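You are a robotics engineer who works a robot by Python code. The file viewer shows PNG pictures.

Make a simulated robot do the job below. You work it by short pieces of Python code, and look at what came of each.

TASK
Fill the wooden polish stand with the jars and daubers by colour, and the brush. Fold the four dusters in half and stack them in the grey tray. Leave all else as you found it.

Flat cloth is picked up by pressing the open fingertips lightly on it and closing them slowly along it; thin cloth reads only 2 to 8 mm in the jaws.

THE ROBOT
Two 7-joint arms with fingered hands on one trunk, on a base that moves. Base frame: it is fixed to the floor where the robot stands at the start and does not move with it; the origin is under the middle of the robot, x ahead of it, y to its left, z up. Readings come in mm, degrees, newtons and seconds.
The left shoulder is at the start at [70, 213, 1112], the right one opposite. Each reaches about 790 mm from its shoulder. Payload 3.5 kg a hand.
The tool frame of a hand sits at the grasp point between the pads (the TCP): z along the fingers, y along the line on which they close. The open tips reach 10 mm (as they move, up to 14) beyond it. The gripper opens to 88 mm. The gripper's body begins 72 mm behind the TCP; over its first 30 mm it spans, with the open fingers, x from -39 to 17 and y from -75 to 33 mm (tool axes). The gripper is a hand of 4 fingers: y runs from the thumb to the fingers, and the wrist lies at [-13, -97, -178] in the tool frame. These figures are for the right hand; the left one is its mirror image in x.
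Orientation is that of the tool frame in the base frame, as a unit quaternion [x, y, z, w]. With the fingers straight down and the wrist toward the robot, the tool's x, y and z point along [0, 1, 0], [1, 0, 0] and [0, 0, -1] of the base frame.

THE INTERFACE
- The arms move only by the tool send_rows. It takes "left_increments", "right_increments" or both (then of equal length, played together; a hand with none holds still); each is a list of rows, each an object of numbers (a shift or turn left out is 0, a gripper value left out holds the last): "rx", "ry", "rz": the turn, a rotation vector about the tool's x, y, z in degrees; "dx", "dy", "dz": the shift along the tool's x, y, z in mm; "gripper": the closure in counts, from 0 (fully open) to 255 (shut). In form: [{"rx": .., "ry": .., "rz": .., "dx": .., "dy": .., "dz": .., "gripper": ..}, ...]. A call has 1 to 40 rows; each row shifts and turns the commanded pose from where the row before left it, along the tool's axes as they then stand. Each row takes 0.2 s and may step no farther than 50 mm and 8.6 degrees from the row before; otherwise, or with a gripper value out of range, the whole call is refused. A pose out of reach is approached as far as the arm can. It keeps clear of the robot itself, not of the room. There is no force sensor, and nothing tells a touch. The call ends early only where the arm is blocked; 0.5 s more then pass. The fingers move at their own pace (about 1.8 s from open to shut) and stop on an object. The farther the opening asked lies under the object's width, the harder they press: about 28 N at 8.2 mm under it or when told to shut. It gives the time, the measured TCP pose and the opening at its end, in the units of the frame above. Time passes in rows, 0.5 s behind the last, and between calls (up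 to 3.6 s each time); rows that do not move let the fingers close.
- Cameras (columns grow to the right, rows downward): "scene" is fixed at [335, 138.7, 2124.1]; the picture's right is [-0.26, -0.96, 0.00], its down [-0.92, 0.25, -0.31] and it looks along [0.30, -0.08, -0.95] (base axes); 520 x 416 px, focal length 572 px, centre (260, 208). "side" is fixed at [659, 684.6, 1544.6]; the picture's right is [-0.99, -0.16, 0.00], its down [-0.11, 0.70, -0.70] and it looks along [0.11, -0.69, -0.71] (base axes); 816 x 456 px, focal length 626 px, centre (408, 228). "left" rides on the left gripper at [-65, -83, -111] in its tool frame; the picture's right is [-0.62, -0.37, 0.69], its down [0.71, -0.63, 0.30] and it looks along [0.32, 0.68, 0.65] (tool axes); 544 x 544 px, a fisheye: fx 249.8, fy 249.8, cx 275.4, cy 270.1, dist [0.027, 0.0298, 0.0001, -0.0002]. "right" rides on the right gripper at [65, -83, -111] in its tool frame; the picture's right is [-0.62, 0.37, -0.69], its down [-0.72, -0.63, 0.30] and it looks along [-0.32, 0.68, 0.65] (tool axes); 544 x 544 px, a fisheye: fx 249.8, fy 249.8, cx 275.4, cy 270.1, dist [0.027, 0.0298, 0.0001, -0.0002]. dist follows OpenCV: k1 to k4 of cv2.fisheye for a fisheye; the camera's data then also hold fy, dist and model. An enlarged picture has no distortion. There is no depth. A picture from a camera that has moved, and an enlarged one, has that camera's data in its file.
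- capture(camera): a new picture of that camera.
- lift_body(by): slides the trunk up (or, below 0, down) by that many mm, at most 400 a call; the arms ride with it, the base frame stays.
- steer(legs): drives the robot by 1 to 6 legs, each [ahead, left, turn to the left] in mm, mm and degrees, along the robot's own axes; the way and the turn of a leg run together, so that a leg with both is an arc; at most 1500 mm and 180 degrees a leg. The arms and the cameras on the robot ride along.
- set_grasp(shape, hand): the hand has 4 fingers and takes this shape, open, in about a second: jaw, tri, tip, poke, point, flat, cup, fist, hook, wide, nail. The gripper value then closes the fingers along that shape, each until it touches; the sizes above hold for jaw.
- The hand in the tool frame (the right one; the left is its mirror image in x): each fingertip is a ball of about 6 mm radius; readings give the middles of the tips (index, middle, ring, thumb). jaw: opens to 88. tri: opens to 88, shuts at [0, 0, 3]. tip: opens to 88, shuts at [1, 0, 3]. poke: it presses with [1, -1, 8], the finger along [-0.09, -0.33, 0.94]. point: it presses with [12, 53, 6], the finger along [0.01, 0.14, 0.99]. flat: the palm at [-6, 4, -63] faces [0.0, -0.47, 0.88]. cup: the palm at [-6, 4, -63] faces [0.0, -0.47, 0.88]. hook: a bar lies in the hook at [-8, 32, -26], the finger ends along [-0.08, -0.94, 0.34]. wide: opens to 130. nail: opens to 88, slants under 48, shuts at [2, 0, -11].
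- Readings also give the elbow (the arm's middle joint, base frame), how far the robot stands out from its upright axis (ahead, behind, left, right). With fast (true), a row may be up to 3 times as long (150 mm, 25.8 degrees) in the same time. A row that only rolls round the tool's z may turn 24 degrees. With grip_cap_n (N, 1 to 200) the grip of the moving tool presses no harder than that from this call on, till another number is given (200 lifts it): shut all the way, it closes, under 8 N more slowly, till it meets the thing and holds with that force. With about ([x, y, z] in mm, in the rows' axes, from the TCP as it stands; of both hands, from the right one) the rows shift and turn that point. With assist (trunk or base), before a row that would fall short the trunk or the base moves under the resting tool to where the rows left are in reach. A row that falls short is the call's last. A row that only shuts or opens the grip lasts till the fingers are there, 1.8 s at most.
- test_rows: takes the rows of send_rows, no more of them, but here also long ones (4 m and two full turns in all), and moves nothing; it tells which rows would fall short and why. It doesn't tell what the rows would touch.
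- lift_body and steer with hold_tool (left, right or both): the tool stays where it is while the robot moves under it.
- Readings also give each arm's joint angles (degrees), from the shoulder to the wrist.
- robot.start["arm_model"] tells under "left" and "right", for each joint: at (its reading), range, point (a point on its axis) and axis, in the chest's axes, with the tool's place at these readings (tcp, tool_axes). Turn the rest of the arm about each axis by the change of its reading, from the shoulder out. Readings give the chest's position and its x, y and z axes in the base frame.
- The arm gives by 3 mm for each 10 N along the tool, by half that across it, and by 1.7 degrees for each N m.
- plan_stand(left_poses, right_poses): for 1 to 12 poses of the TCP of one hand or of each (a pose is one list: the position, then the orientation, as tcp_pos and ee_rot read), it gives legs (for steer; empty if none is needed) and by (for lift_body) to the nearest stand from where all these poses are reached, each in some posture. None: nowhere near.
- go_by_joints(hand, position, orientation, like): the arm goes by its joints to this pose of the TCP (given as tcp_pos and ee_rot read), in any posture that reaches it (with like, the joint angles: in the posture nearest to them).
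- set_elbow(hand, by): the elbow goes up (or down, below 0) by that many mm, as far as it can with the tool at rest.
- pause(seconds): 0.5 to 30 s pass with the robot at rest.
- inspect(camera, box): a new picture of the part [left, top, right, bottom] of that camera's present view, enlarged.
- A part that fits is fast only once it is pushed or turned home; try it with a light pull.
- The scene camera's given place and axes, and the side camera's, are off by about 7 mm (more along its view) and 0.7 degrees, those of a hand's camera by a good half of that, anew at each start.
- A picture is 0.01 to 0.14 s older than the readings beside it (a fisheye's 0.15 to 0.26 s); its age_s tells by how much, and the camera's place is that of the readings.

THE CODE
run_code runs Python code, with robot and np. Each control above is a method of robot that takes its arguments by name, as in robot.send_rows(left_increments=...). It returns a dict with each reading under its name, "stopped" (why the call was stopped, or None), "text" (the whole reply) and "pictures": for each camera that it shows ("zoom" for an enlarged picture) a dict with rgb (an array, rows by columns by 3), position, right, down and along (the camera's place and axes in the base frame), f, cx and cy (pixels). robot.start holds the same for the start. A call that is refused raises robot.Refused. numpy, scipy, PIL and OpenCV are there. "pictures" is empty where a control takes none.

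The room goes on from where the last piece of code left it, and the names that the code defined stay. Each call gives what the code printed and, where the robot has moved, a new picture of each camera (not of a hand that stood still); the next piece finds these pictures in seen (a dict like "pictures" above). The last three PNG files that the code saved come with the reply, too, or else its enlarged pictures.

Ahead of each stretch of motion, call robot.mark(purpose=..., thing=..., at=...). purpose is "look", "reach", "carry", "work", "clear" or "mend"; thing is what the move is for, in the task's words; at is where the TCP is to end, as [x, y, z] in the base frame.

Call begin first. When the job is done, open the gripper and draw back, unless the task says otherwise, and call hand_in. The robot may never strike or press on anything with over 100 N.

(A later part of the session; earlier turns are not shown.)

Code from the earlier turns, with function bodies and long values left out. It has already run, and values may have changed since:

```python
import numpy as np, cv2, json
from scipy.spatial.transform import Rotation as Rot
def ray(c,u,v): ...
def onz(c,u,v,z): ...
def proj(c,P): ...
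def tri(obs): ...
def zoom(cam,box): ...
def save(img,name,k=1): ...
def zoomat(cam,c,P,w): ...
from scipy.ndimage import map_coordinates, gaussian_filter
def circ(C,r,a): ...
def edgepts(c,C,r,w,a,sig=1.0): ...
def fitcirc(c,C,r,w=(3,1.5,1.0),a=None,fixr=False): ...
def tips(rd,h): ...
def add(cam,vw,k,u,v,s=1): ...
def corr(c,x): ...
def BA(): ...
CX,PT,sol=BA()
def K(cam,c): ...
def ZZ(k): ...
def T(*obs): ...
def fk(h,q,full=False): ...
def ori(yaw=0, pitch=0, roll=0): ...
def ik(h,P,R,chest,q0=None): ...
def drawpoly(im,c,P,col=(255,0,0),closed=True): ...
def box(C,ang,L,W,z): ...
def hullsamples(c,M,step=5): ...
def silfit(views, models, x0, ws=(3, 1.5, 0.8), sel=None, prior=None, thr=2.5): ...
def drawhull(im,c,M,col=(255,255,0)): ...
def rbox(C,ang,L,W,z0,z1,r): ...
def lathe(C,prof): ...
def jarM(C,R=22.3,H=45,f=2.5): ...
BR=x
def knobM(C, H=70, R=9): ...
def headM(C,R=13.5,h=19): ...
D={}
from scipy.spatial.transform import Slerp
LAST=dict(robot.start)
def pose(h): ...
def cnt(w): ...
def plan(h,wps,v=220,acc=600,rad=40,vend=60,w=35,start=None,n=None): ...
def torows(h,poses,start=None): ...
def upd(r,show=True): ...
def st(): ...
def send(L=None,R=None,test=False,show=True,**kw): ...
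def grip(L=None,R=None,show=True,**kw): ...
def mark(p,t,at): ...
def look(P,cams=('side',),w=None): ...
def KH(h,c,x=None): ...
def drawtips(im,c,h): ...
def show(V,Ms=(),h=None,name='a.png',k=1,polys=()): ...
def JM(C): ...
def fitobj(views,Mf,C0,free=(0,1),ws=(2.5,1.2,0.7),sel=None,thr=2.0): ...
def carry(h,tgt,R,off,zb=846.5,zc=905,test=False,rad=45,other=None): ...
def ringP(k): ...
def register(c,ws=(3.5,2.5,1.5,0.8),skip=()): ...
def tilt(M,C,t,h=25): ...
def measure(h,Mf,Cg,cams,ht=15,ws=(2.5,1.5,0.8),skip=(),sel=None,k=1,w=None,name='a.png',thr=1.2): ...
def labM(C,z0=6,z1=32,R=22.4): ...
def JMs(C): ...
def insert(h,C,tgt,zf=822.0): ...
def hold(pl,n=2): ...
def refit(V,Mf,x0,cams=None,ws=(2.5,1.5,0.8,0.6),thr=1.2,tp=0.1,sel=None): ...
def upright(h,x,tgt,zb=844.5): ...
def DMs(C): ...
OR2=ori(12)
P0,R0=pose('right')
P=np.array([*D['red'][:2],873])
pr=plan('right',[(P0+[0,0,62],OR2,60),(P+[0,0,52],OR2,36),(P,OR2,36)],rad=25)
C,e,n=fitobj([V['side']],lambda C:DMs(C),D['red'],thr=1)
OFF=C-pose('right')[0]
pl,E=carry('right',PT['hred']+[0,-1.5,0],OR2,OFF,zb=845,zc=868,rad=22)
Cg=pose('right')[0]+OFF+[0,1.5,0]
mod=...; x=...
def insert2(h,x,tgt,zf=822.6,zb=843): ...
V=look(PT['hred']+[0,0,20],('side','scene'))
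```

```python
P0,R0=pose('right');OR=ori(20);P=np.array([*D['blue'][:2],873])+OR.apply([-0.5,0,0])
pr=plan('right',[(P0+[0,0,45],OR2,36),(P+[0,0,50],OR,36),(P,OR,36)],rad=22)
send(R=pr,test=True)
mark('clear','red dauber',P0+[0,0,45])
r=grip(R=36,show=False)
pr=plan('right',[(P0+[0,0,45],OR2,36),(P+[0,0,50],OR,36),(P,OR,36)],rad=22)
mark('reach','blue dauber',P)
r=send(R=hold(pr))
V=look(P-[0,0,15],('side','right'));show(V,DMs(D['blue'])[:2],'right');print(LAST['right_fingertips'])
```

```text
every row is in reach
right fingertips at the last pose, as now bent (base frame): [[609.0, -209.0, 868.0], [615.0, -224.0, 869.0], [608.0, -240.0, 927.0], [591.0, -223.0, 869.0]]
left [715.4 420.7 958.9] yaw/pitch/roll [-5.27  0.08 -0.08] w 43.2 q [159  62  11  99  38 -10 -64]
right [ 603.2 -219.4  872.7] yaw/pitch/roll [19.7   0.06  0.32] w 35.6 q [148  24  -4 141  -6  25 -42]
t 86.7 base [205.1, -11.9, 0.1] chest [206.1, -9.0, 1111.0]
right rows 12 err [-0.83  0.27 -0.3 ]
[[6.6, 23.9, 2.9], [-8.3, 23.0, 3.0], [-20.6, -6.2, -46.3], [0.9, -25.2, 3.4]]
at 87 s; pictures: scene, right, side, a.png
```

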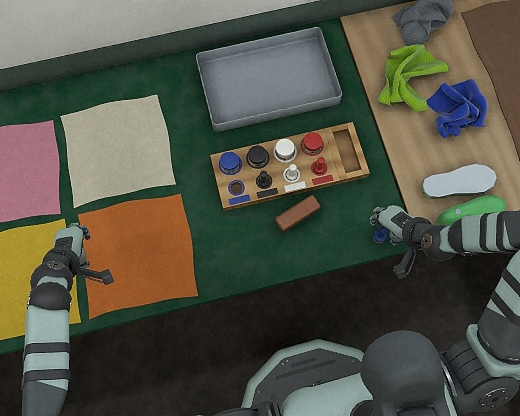

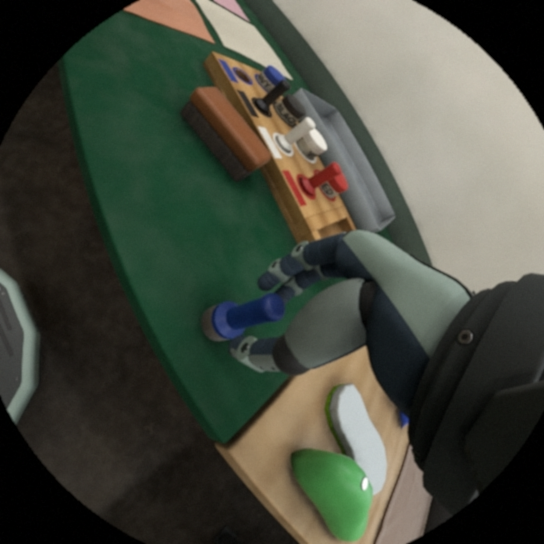

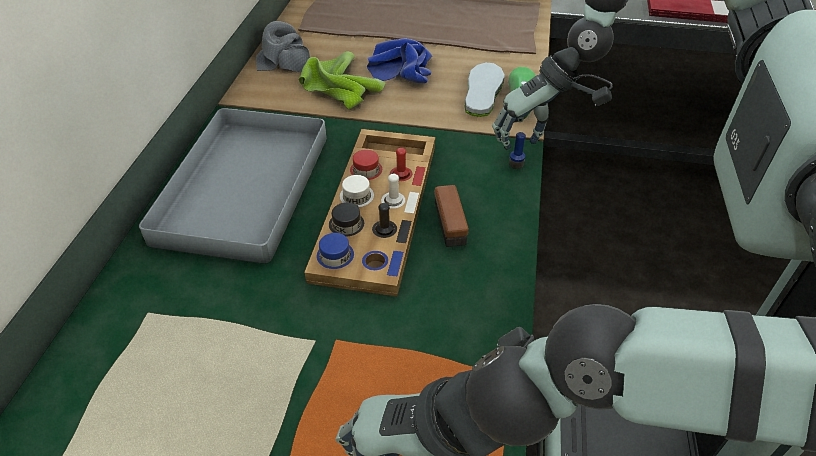

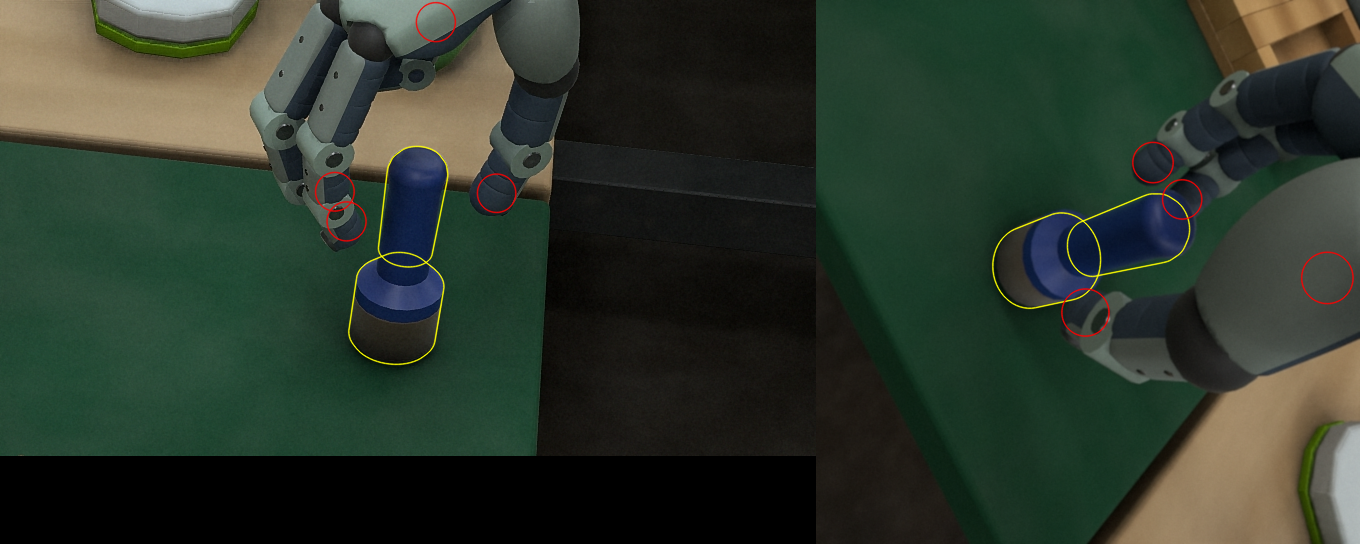

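```python
r=grip(R=0,grip_cap_n=8,show=False);print(LAST['right_grip_width'],LAST['right_fingertips'])
V=look(P-[0,0,15],('side','right'))
C,e,n=fitobj([V['side']],lambda C:DMs(C)[1:],D['blue'],thr=1);OFF=C-pose('right')[0];print(C,e,n,C-D['blue'],OFF)
assert 5<LAST['right_grip_width']<18
pl,E=carry('right',PT['hblue']+[0,-1,0],OR,OFF,zb=845.5,zc=900,rad=35)
txt=robot.test_rows(right_increments=torows('right',pl))['text'];print(txt)
assert txt.startswith('every row')
mark('carry','blue dauber',E-[0,0,23])
r=send(R=hold(pl))
Cg=pose('right')[0]+OFF+[0,1,0]
x,V=measure('right',DMs,Cg,('side','right','left'),skip=[],ht=20)
for cams in [('side','right'),('side','left'),None]:
    x,mod=refit(V,DMs,x,cams)
print('to hole',PT['hblue']-x[:3]);print(LAST['right_fingertips']);show(V,mod(x),polys=[ringP('hblue'),ringP('hblack'),ringP('Hblue')])
```

```text
12.2 [[7.4, 11.1, 4.2], [-6.9, 7.6, 3.5], [-20.6, -6.2, -46.3], [-0.3, -15.6, 2.3]]
[ 603.1  -220.16  815.3 ] 0.17 71 [-0.76 -0.96  0.  ] [ -0.1   -0.66 -57.4 ]
every row is in reach
right fingertips at the last pose, as now bent (base frame): [[814.0, 84.0, 898.0], [816.0, 70.0, 899.0], [807.0, 52.0, 950.0], [791.0, 68.0, 900.0]]
left [715.4 421.  959. ] yaw/pitch/roll [-5.27  0.25 -0.07] w 43.2 q [160  62  11 100  38 -10 -64]
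right [806.4  73.5 902.3] yaw/pitch/roll [20.52  0.01 -0.41] w 9.4 q [121 -15  36  70  26 -10 -11]
t 91.7 base [205.1, -11.9, 0.1] chest [206.9, -7.5, 1111.6]
right rows 16 err [-0.49  1.32 -0.6 ]
 reg right [-2.19  3.74 -2.97  0.05  0.11 -0.25] 0.12 170
 reg left [ 5.44  0.72  0.54  0.41  0.01 -0.25] 0.13 98
fit [806.84  73.5  845.88  -2.81  -3.59] 0.35 332
fit ('side', 'right') [807.44  73.22 845.48  -3.35  -5.03] 0.25 228
fit ('side', 'left') [809.3   71.72 845.21  -4.17  -6.59] 0.24 259
fit None [809.38  71.66 845.35  -4.55  -6.68] 0.27 328
to hole [-2.6   0.86 -4.78]
[[7.7, 10.0, 4.0], [-7.5, 6.6, 2.8], [-20.2, -3.1, -55.4], [0.5, -14.1, 2.1]]
at 92 s; pictures: scene, right, side, a.png
```

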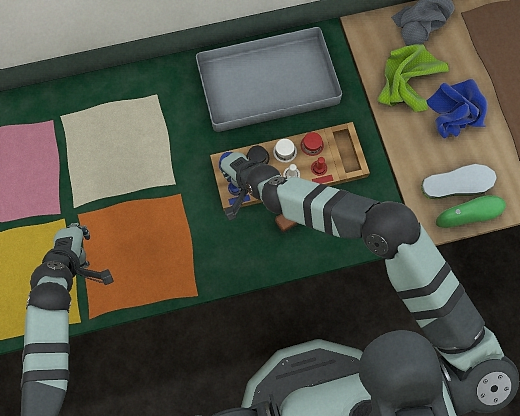

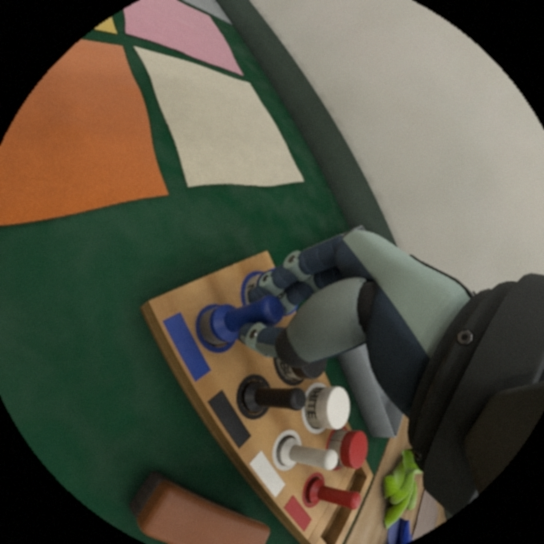

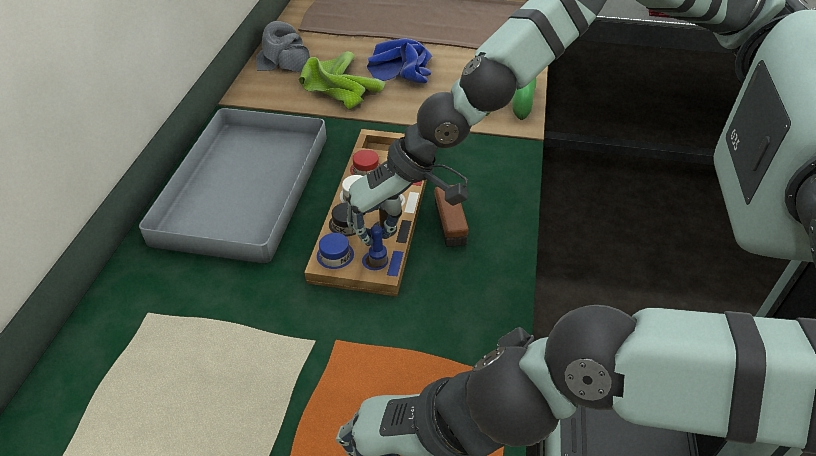

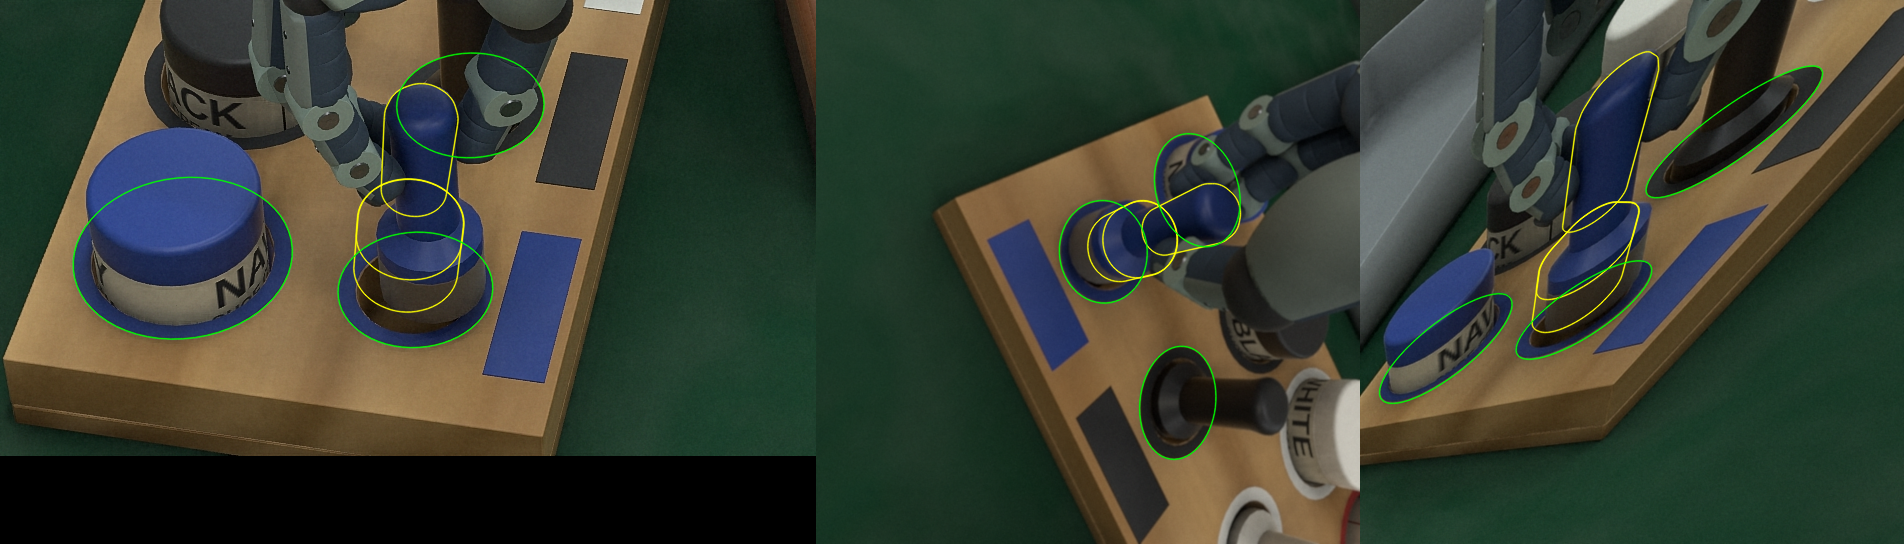

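```python
kn=tri([(V['side'],421,115),(V['right'],397,210)]);hd=tri([(V['side'],430,241),(V['right'],307,243)]);print(kn,hd)
ax=(kn[0]-hd[0]);ax/=np.linalg.norm(ax);b0=hd[0]-22.2*ax;x0=[*b0,-np.degrees(ax[1]),np.degrees(ax[0])];print(x0)
for cams in [('side','right'),('side','left'),None]:
    x,mod=refit(V,DMs,x0,cams,ws=(1.8,1.2,0.8,0.6))
print('to hole',PT['hblue']-x[:3]);show(V,mod(x),polys=[ringP('hblue'),ringP('hblack'),ringP('Hblue')])
```

```text
(array([801.6 ,  77.57, 910.34]), [0.3, 0.3]) (array([801.32,  75.1 , 862.08]), [0.5, 0.5])
[np.float64(801.1911822659911), np.float64(73.96273539500051), np.float64(839.9080474495642), np.float64(-2.933405745708226), np.float64(0.3290911239584132)]
fit ('side', 'right') [800.7   76.11 839.67   0.13   2.07] 0.22 234
fit ('side', 'left') [801.17  75.88 840.99  -4.54  -0.5 ] 0.24 283
fit None [800.69  76.5  840.57   0.29   2.03] 0.22 371
to hole [ 6.1  -3.97 -0.01]
at 92 s; pictures: a.png
```

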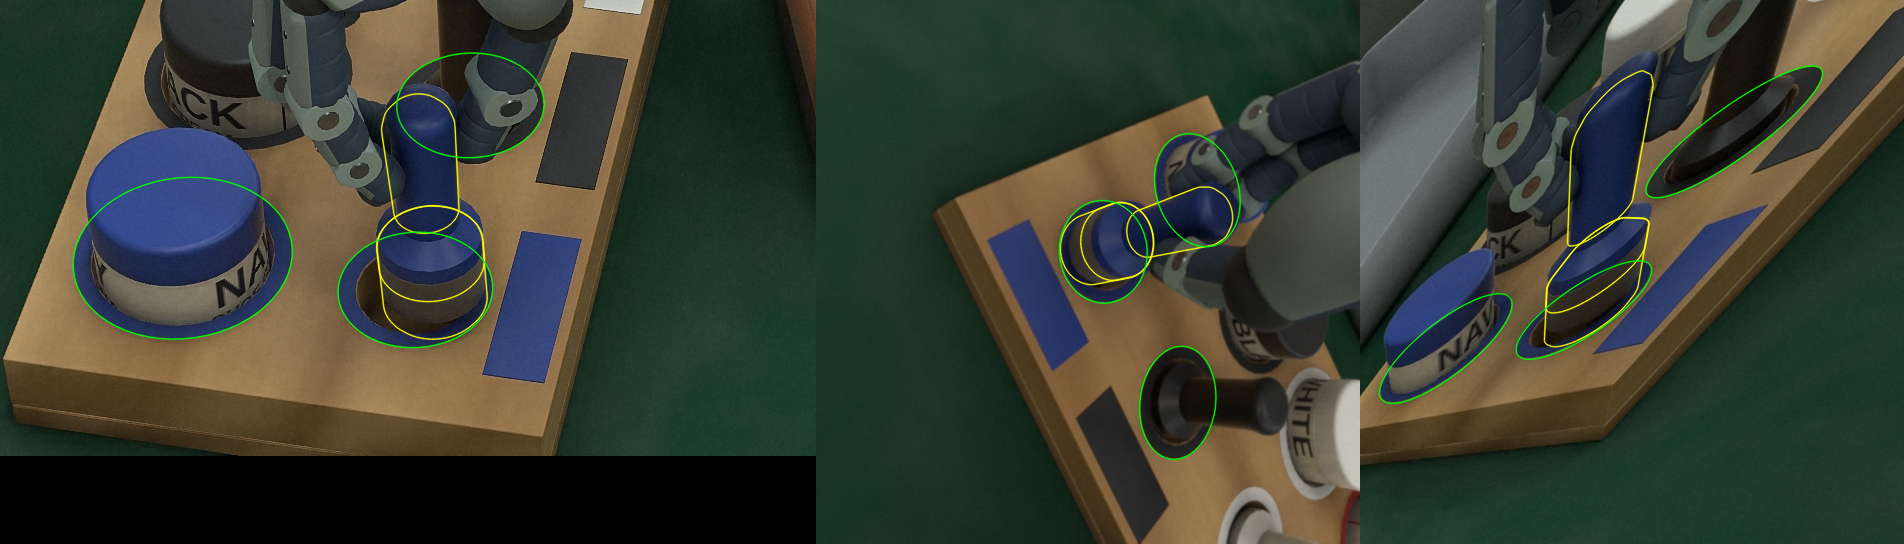

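```python
def score(V,Ms):
    tot=[]
    for c in V.values():
        img=gaussian_filter(c['rgb'].astype(float),(1,1,0));H,W=img.shape[:2]
        for M in Ms:
            hs=hullsamples(c,M,3);i0=hs[:,0].astype(int);i1=hs[:,1].astype(int);t=hs[:,2:3];n=hs[:,3:5]
            p=proj(c,M[i0]*(1-t)+M[i1]*t)
            g=lambda q:np.stack([map_coordinates(img[...,k],[q[:,1]-.5,q[:,0]-.5],order=1,mode='nearest') for k in range(3)],-1)
            tot.append(np.minimum(np.linalg.norm(g(p+1.5*n)-g(p-1.5*n),axis=1),25))
    return float(np.concatenate(tot).mean())
def multifit(V,Mf,x0,n=12,sp=(1.5,2,1.5,2,2),seed=0):
    rng=np.random.default_rng(seed);out=[];x0=np.r_[x0,0,0][:5]
    mod=lambda x:[tilt(M,x[:3],x[3:5],0) for M in Mf(x[:3])]
    for i in range(n):
        xi=x0+(rng.normal(size=5)*sp if i else 0)
        x,e,m=silfit(list(V.values()),mod,xi,ws=(2,1.2,0.7),thr=1.2);out.append((score(V,mod(x)),x))
    out.sort(key=lambda o:-o[0])
    for s_,x in out[:4]: print(round(s_,2),x)
    return out[0][1],mod
x,mod=multifit(V,DMs,[801.5,77,845,1,1])
print('to hole',PT['hblue']-x[:3]);show(V,mod(x),polys=[ringP('hblue'),ringP('hblack'),ringP('Hblue')])
```

```text
15.47 [801.51  75.56 845.24  -1.23   0.25]
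15.42 [800.67  76.53 846.31   1.69   3.29]
15.35 [801.46  75.64 845.11  -1.12   0.39]
15.34 [801.47  75.63 845.12  -1.14   0.36]
to hole [ 5.27 -3.04 -4.68]
at 92 s; pictures: a.png
```

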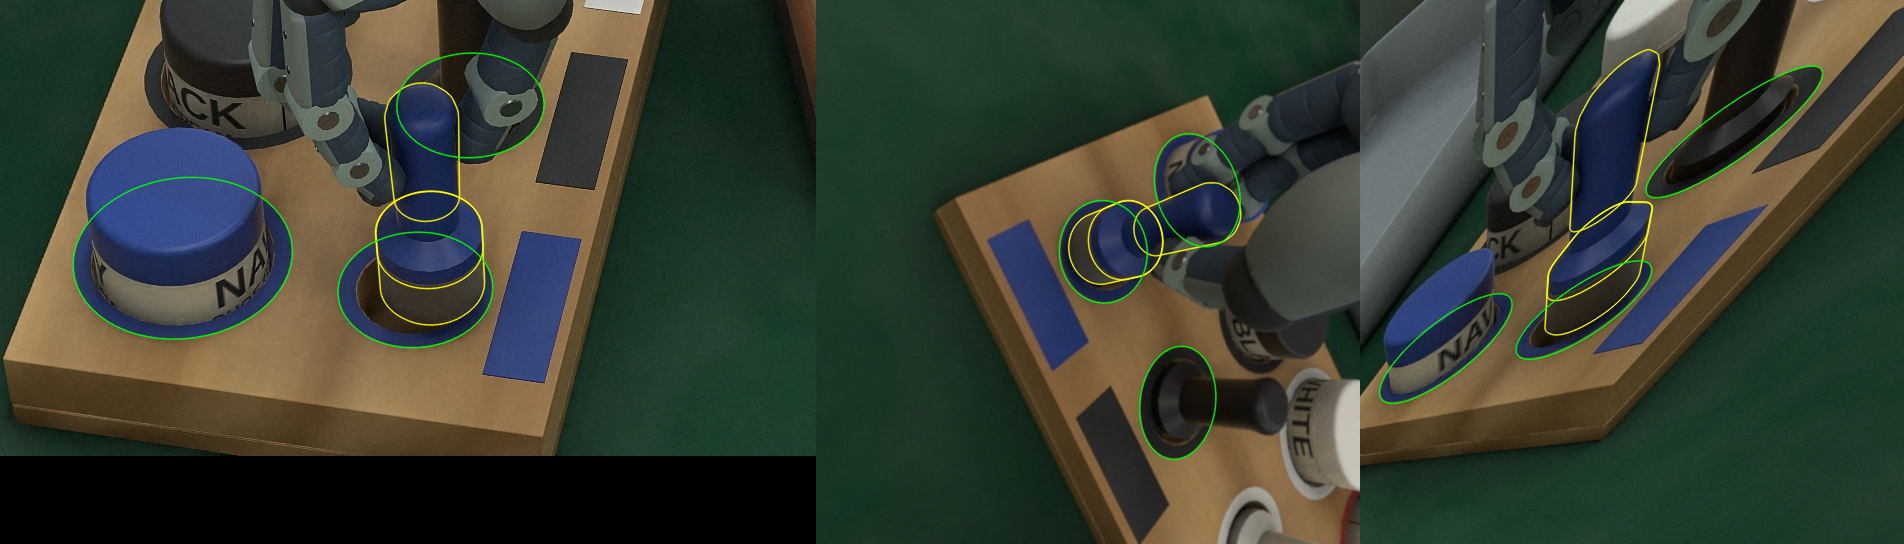

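```python
E,RE,Cn=upright('right',x,PT['hblue'],843.3)
r=send(R=hold(plan('right',[(E,RE,None)],n=2)))
x,V=measure('right',DMs,Cn,('side','right','left'),skip=[],ht=20)
x,mod=multifit(V,DMs,Cn,n=6,sp=(0.7,0.7,0.7,1,1))
print('to hole',PT['hblue']-x[:3]);show(V,mod(x),polys=[ringP('hblue'),ringP('hblack'),ringP('Hblue')])
```

```text
left [715.5 421.1 958.8] yaw/pitch/roll [-5.27  0.08 -0.08] w 43.2 q [160  62  11 100  38 -10 -64]
right [811.2  69.7 900. ] yaw/pitch/roll [20.36  0.59  0.55] w 9.4 q [120 -14  36  70  25  -9 -12]
t 92.5 base [205.2, -11.9, 0.1] chest [207.1, -7.4, 1111.6]
right rows 4 err [-0.23  0.46 -0.32]
 reg right [-1.64  4.05 -2.78 -0.05  0.15 -0.36] 0.13 179
 reg left [ 5.43  0.35  1.52  0.45  0.03 -0.24] 0.14 89
fit [806.97  72.76 843.18  -0.34  -0.06] 0.26 453
15.5 [806.97  72.76 843.17  -0.38  -0.08]
15.5 [806.96  72.78 843.19  -0.39  -0.09]
15.5 [806.96  72.76 843.19  -0.41  -0.06]
15.49 [806.97  72.76 843.18  -0.41  -0.09]
to hole [-0.18 -0.24 -2.61]
at 93 s; pictures: scene, right, side, a.png
```

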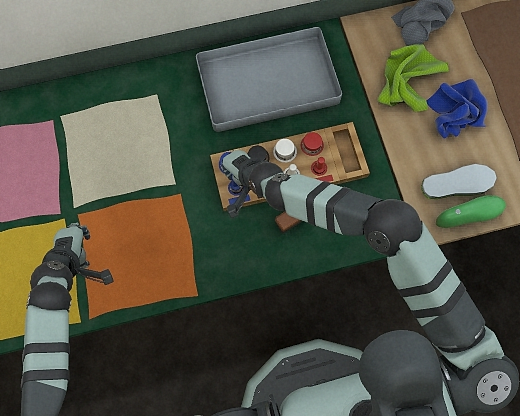

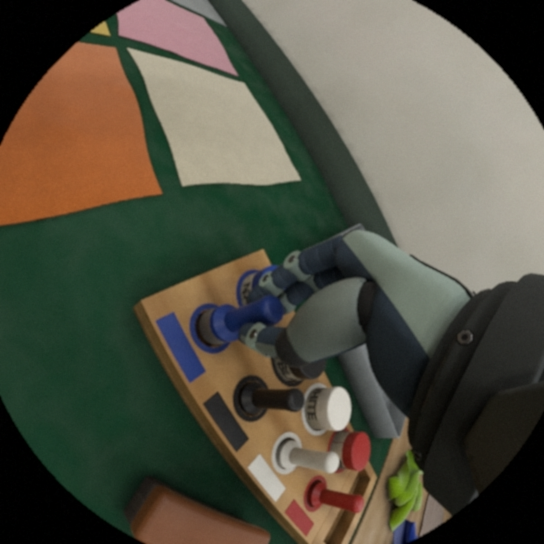

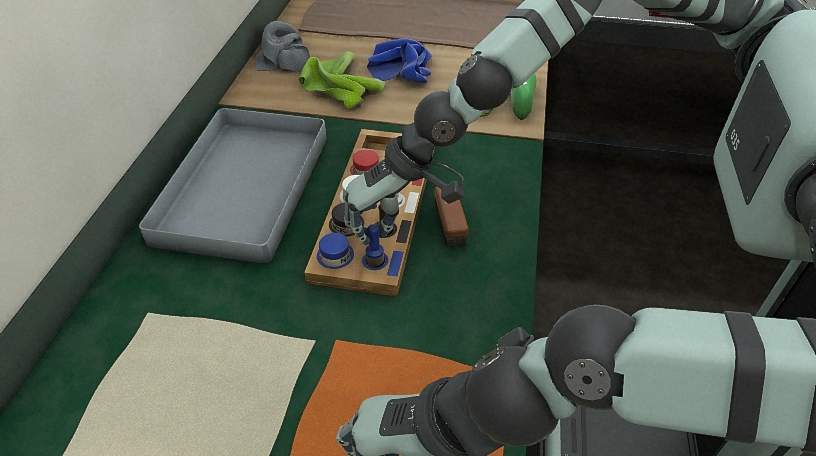

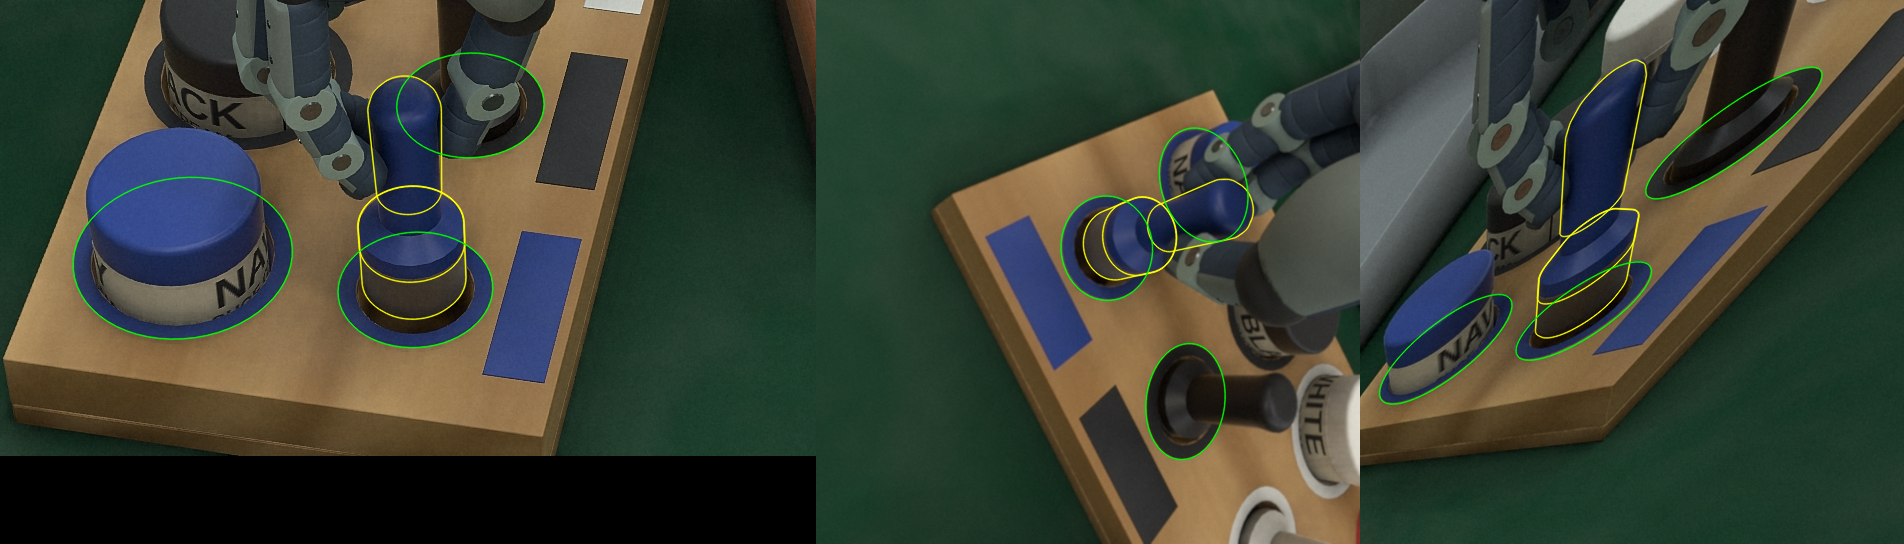

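```python
r=insert('right',x[:3],PT['hblue']+[-0.1,0,0],zf=822.6)
V=look(PT['hblue']+[0,0,20],('side','left'),w={'left':100})
show(V,DMs([*PT['hblue'][:2],821.8])[:2],polys=[ringP('hblue'),ringP('Hblue')])
```

```text
left [715.4 420.9 959. ] yaw/pitch/roll [-5.27  0.25 -0.07] w 43.2 q [160  62  11 100  38 -10 -64]
right [810.5  69.3 880. ] yaw/pitch/roll [20.36  0.9   0.91] w 9.4 q [118 -14  35  71  24  -6 -11]
t 94.2 base [205.2, -11.9, 0.1] chest [206.9, -7.6, 1111.6]
right rows 6 err [-0.42 -0.16  0.57]
at 94 s; pictures: scene, right, side, a.png
```

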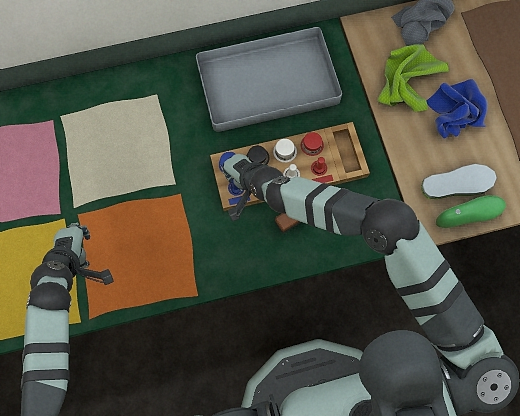

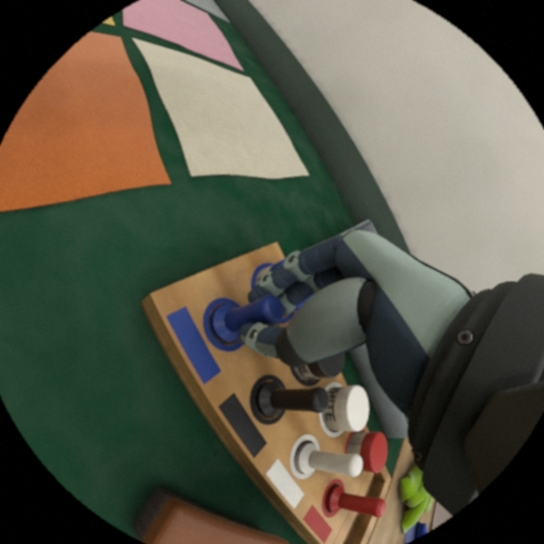

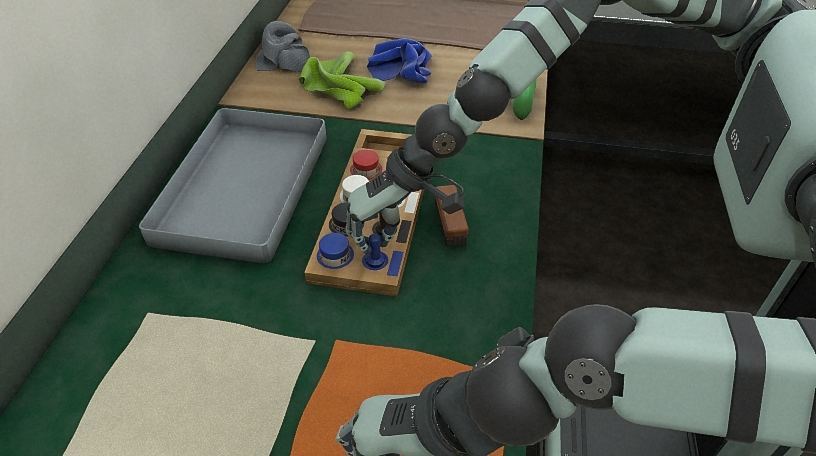

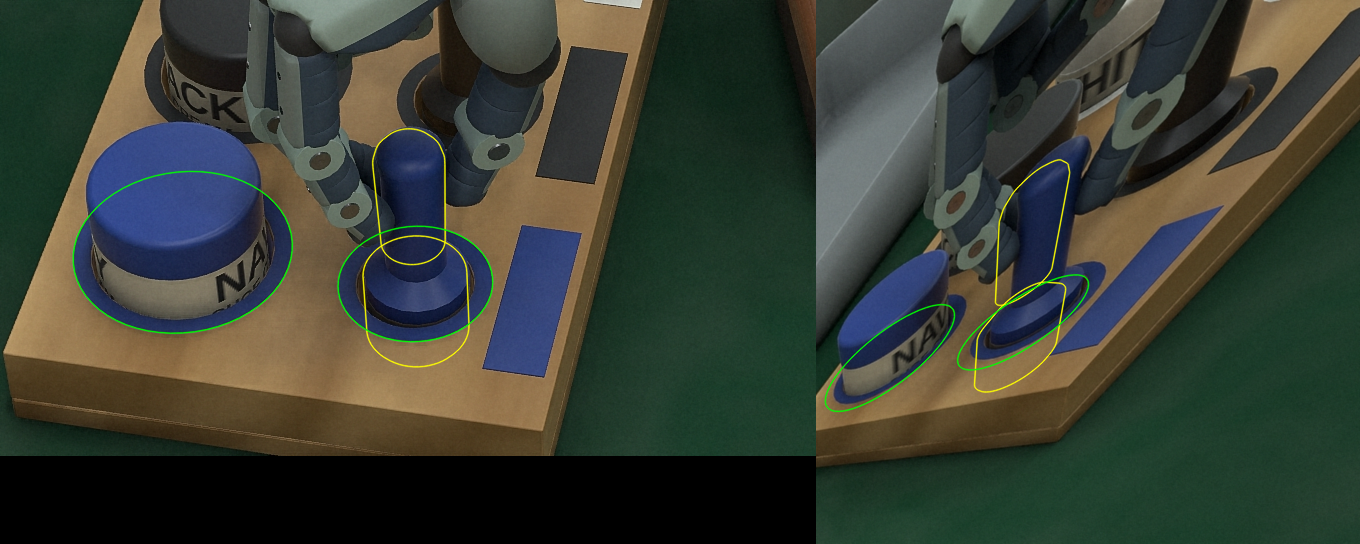

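```python
P0,R0=pose('right');OB=ori(BR[2]+90);P=np.array([BR[0]+1,BR[1]-2,850.3])
mark('clear','blue dauber',P0+[0,0,45])
r=grip(R=36,show=False)
pr=plan('right',[(P0+[0,0,48],R0,36),(P+[0,0,70],OB,56),(P,OB,56)],rad=25)
mark('reach','brush',P)
r=send(R=hold(pr))
def BM(C,ang): return [rbox(C,ang,106.4,36.4,C[2]+19.2,C[2]+38.3,4),rbox(C,ang,102,32,C[2],C[2]+25,2)]
V=look(P-[0,0,10],('side','right','scene'),w={'side':170,'right':260});show(V,BM([BR[0],BR[1],815.3],BR[2]),'right');print(LAST['right_fingertips'])
```

```text
left [715.5 420.8 958.9] yaw/pitch/roll [-5.27  0.08 -0.08] w 43.2 q [160  62  11  99  38 -10 -64]
right [707.4 -52.5 850.2] yaw/pitch/roll [17.41 -0.39  0.14] w 55.9 q [128   2  31 112  22  17  -8]
t 98.0 base [205.1, -11.9, 0.1] chest [206.8, -8.1, 1111.8]
right rows 11 err [ 0.34 -0.49 -0.1 ]
[[7.7, 34.5, 4.4], [-6.7, 34.4, 3.0], [-21.1, -5.9, -47.2], [0.1, -35.6, 3.1]]
at 98 s; pictures: scene, right, side, a.png
```

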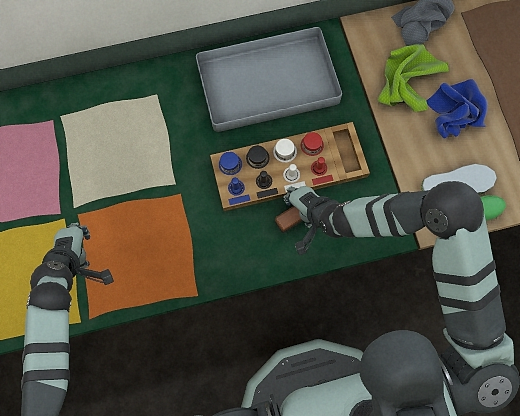

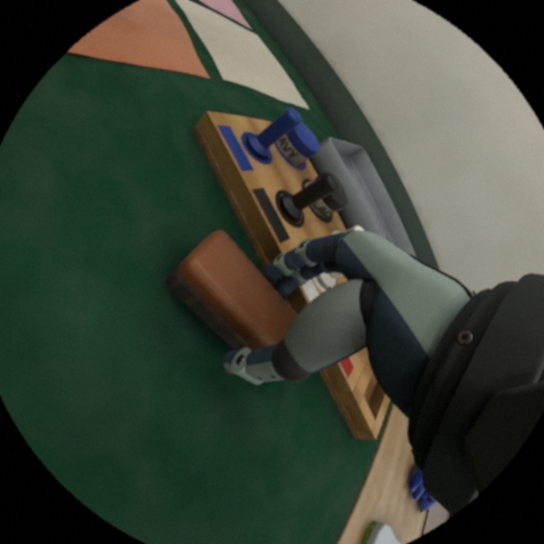

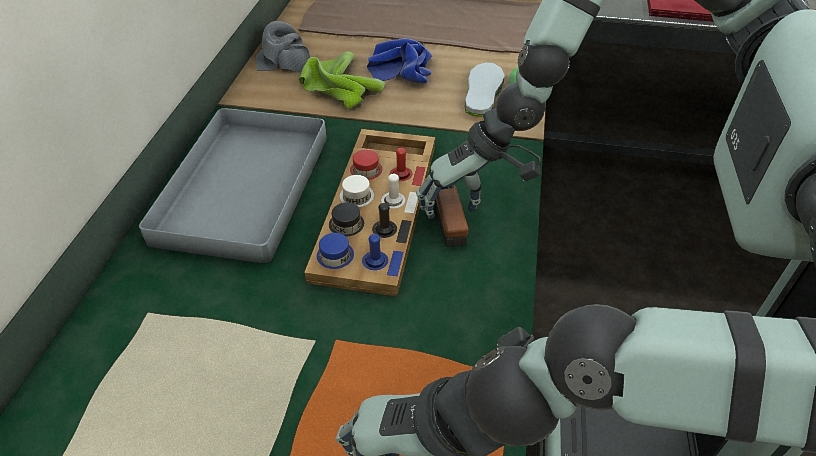

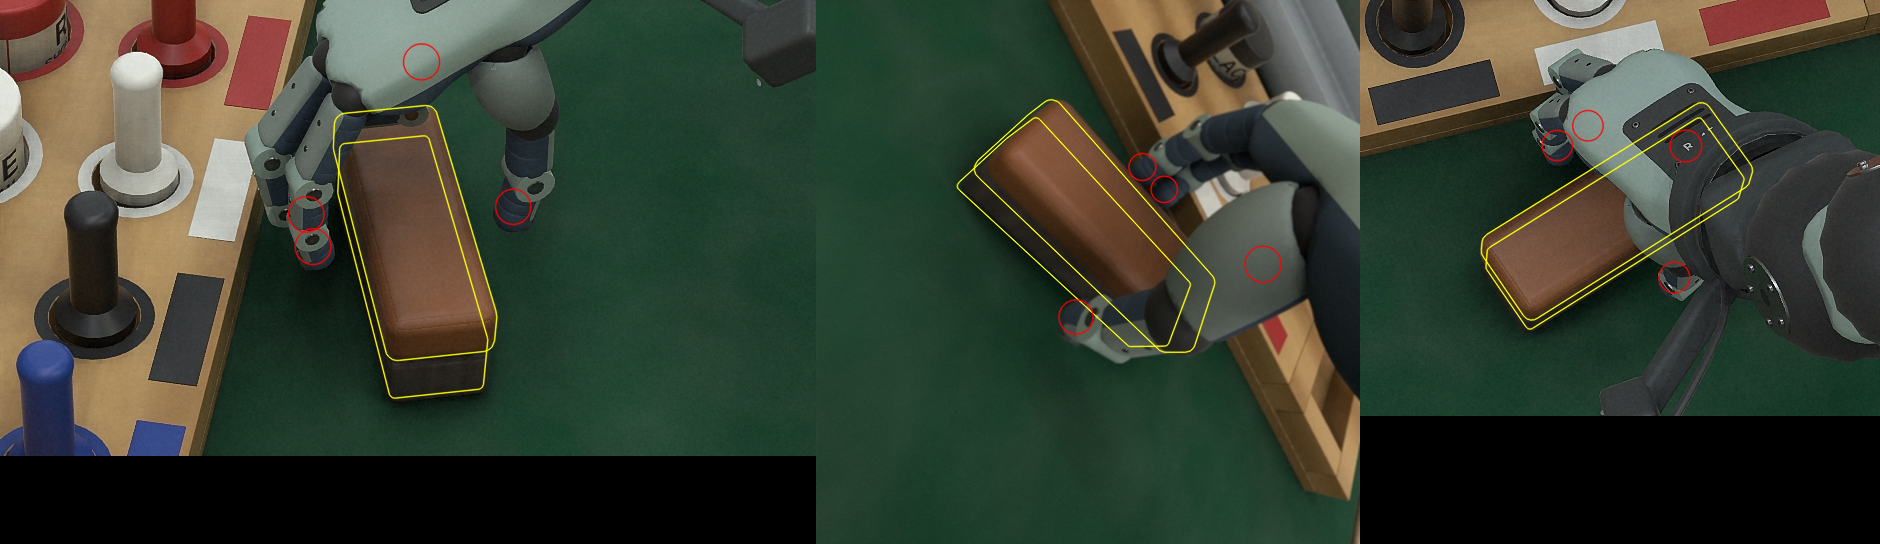

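```python
r=grip(R=0,grip_cap_n=12,show=False);print(LAST['right_grip_width'],LAST['right_fingertips'])
V=look(P-[0,0,10],('side','scene'),w={'side':170})
xb,e,n=silfit(list(V.values()),lambda x:BM([x[0],x[1],815.3],x[2])[:1],BR[:3],ws=(3,1.5,0.8));print(xb,e,n)
show(V,BM([xb[0],xb[1],815.3],xb[2]),'right')
SLOT=np.array([827.6,-210.9,840.5]);SANG=-1.4
P0,R0=pose('right');Q=Rot.from_euler('z',SANG-xb[2],degrees=True);RS=Q*R0;OFF=Q.apply(np.array([xb[0],xb[1],815.3])-P0)
pl,E=carry('right',SLOT,RS,OFF,zb=846,zc=908,rad=35,test=True);print(E,len(pl))
```

```text
32.5 [[8.5, 22.8, 2.5], [-7.3, 21.4, 2.7], [-21.1, -5.9, -47.2], [0.1, -24.1, 3.8]]
[703.79 -49.54 -72.66] 0.08 203
every row is in reach
right fingertips at the last pose, as now bent (base frame): [[825.0, -186.0, 879.0], [839.0, -187.0, 879.0], [852.0, -215.0, 929.0], [831.0, -232.0, 879.0]]
[ 831.44 -208.49  881.  ] 17
at 100 s; pictures: scene, right, side, a.png
```

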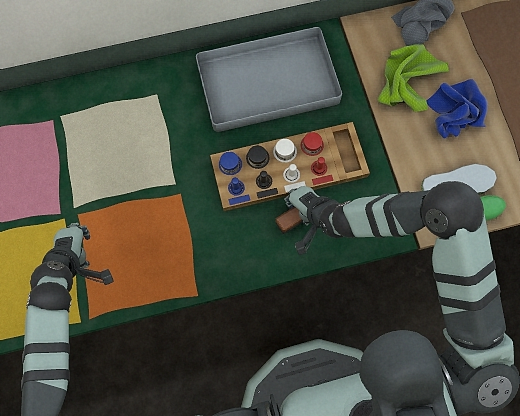

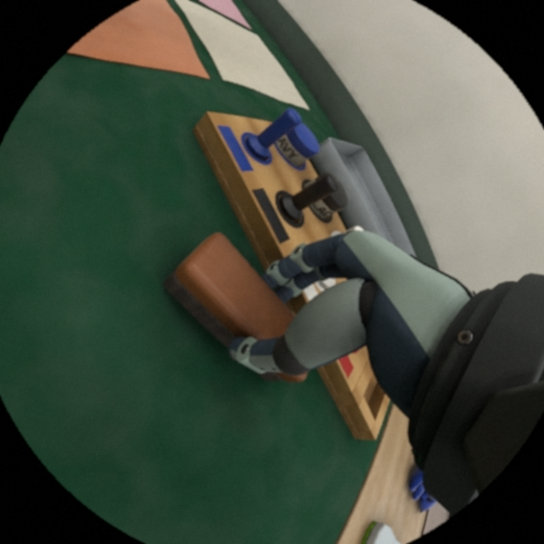

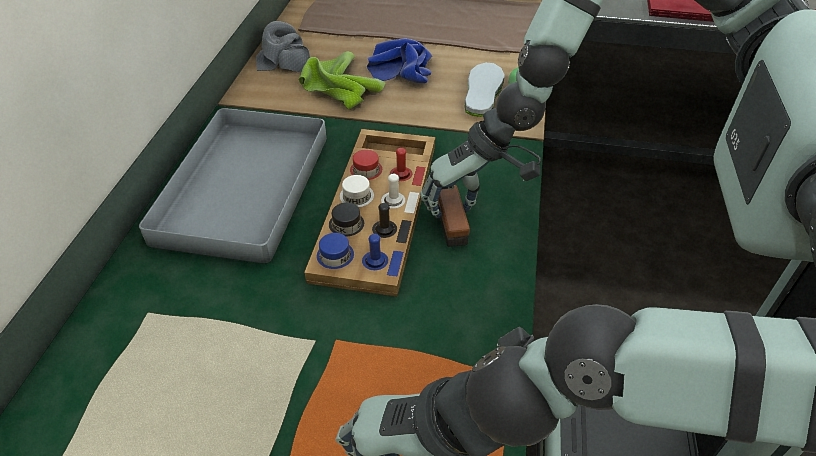

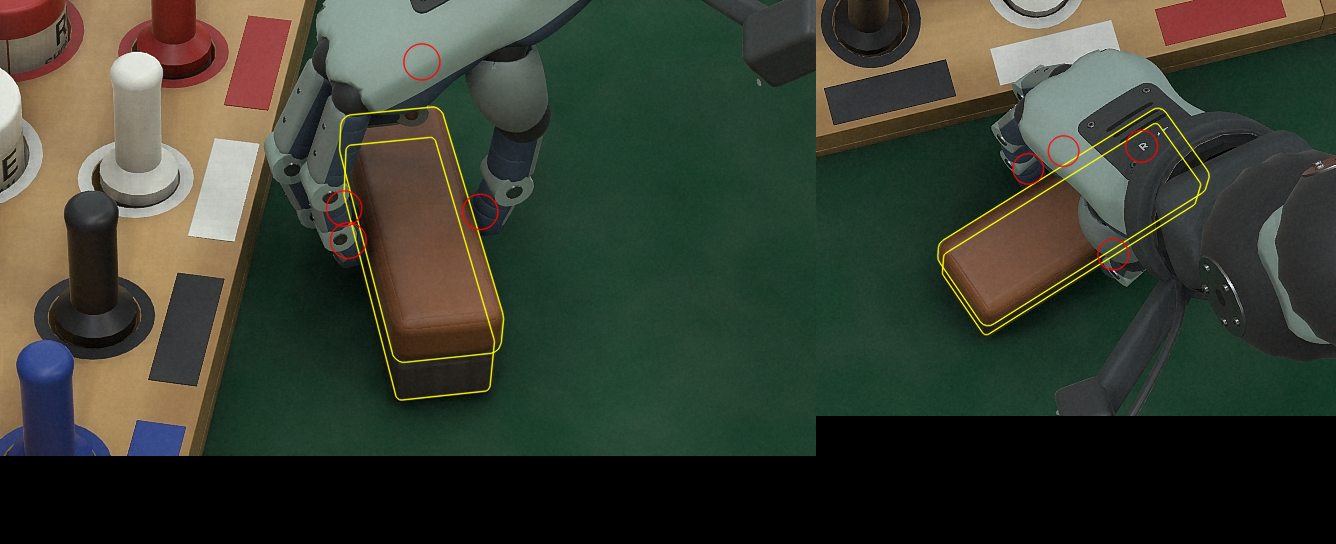

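```python
pl,E=carry('right',SLOT,RS,OFF,zb=849,zc=910,rad=32)
mark('carry','brush',E-[0,0,27])
r=send(R=hold(pl))
Cg=pose('right')[0]+OFF
V=look(Cg+[0,0,15],('side','scene','right'),w={'side':150,'right':260})
def BMt(x): return [tilt(M,x[:3],x[3:5],0) for M in BM(x[:3],x[5])]
xb,e,n=silfit([V['side'],V['scene']],BMt,[*Cg,0,0,SANG],ws=(4,2.5,1.5,0.8),thr=1.5);print(Cg,xb,e,n,LAST['right_fingertips'])
show(V,BMt(xb),polys=[box(SLOT,SANG,112.3,39.6,840.5)])
```

```text
left [715.6 420.7 958.9] yaw/pitch/roll [-5.27  0.08 -0.08] w 43.2 q [160  62  11  99  38 -10 -64]
right [ 831.7 -208.3  885.2] yaw/pitch/roll [88.62 -0.57 -0.12] w 32.0 q [102  19  27  38 -18 -70 -84]
t 104.1 base [205.1, -11.9, 0.1] chest [207.4, -8.9, 1111.5]
right rows 19 err [0.26 0.19 1.2 ]
[ 827.86 -210.71  850.2 ] [ 831.62 -211.84  848.97    1.01   -2.47    0.5 ] 0.31 403 [[6.5, 21.1, 2.9], [-8.0, 20.8, 3.0], [-21.3, -3.7, -55.1], [-0.3, -21.9, 1.9]]
at 104 s; pictures: scene, right, side, a.png
```

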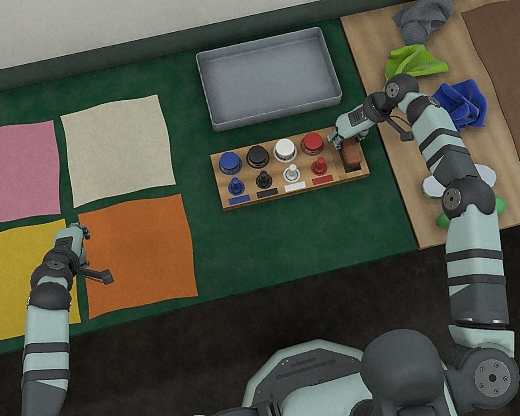

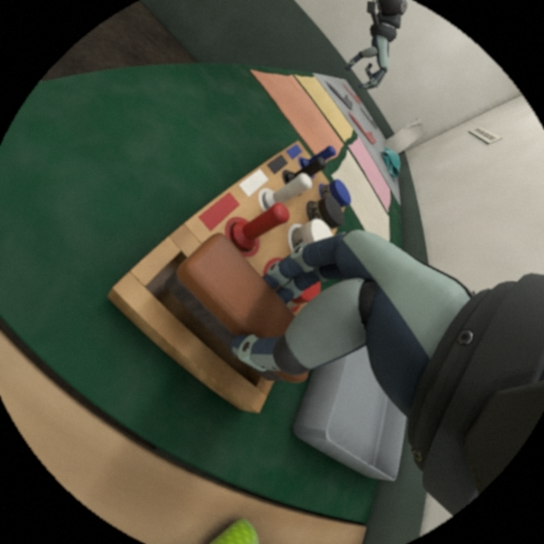

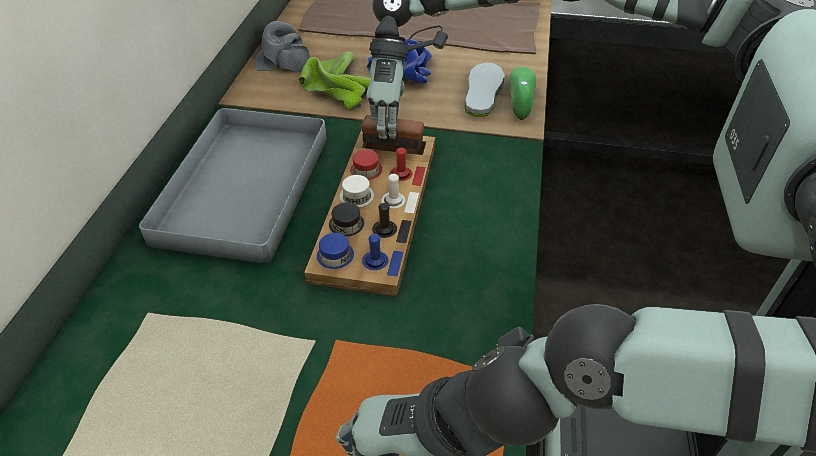

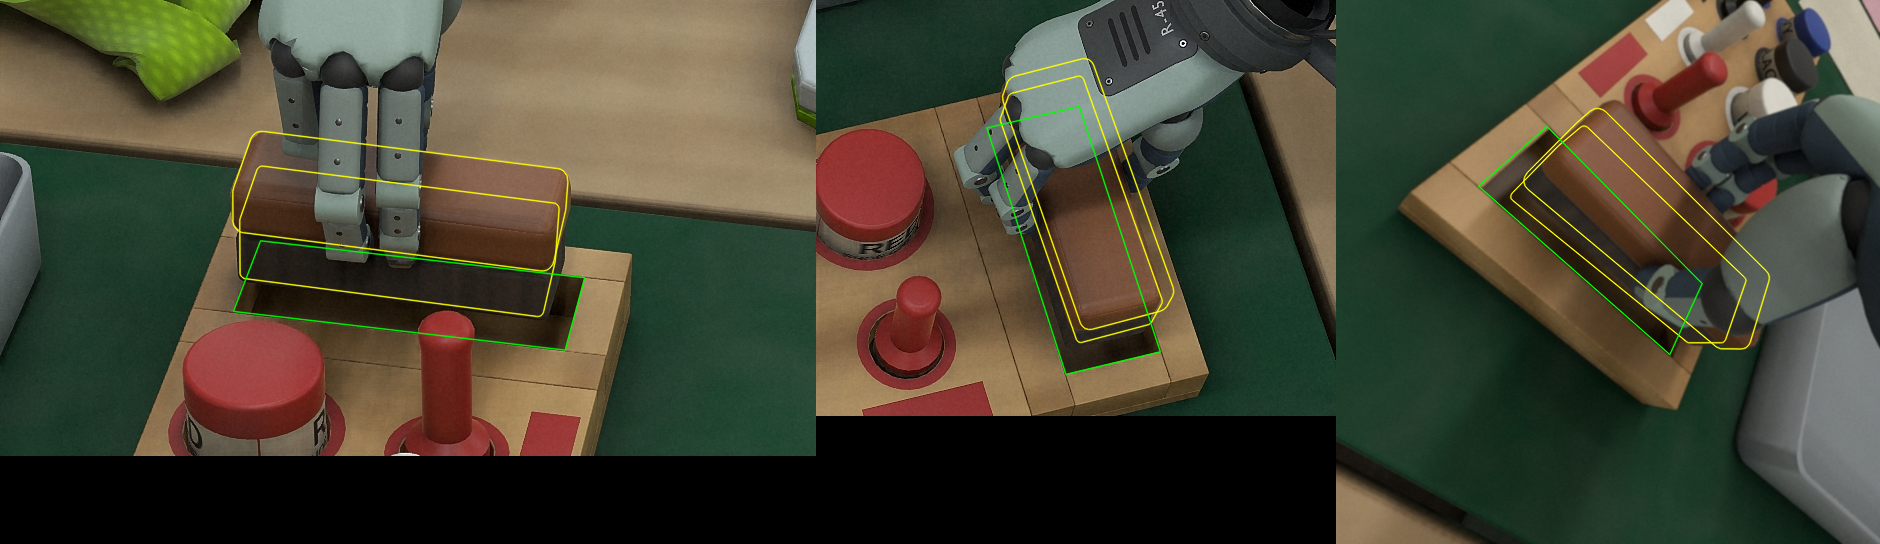

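```python
def selb(vi,mi,P,p,v):
    a=v[:,:4].mean(1);b=v[:,-4:].mean(1)
    br=lambda q:(q[:,0]>1.3*q[:,1])&(q[:,0]>45)&(q[:,1]<1.6*q[:,2]+5)
    return br(a)^br(b)
out=[];rng=np.random.default_rng(1);V2={k:V[k] for k in['side','scene']}
for i in range(10):
    x0=np.array([831,-210,851,0,-1,SANG])+rng.normal(size=6)*[1,1.5,1.5,1.5,1,1]
    xx,e,n=silfit(list(V2.values()),lambda x:BMt(x)[:1],x0,ws=(3,2,1.2,0.8),thr=1.5);out.append((score(V2,BMt(xx)[:1]),xx,e,n))
out.sort(key=lambda o:-o[0])
for o in out[:5]: print(o)
xb=out[0][1];show(V2,BMt(xb),polys=[box(SLOT,SANG,112.3,39.6,840.5)],k=1.4)
```

```text
(17.48085537688057, array([ 829.37, -207.87,  851.91,    1.23,   -0.76,   -1.9 ]), 0.12, 233)
(17.474468782067145, array([ 829.36, -207.88,  851.91,    1.2 ,   -0.75,   -1.91]), 0.12, 234)
(17.468760422600212, array([ 829.36, -207.87,  851.91,    1.23,   -0.74,   -1.92]), 0.12, 233)
(17.467480078157728, array([ 829.36, -207.87,  851.9 ,    1.23,   -0.74,   -1.92]), 0.12, 234)
(17.459938434139843, array([ 829.35, -207.88,  851.9 ,    1.22,   -0.73,   -1.92]), 0.12, 233)
at 104 s; pictures: a.png
```

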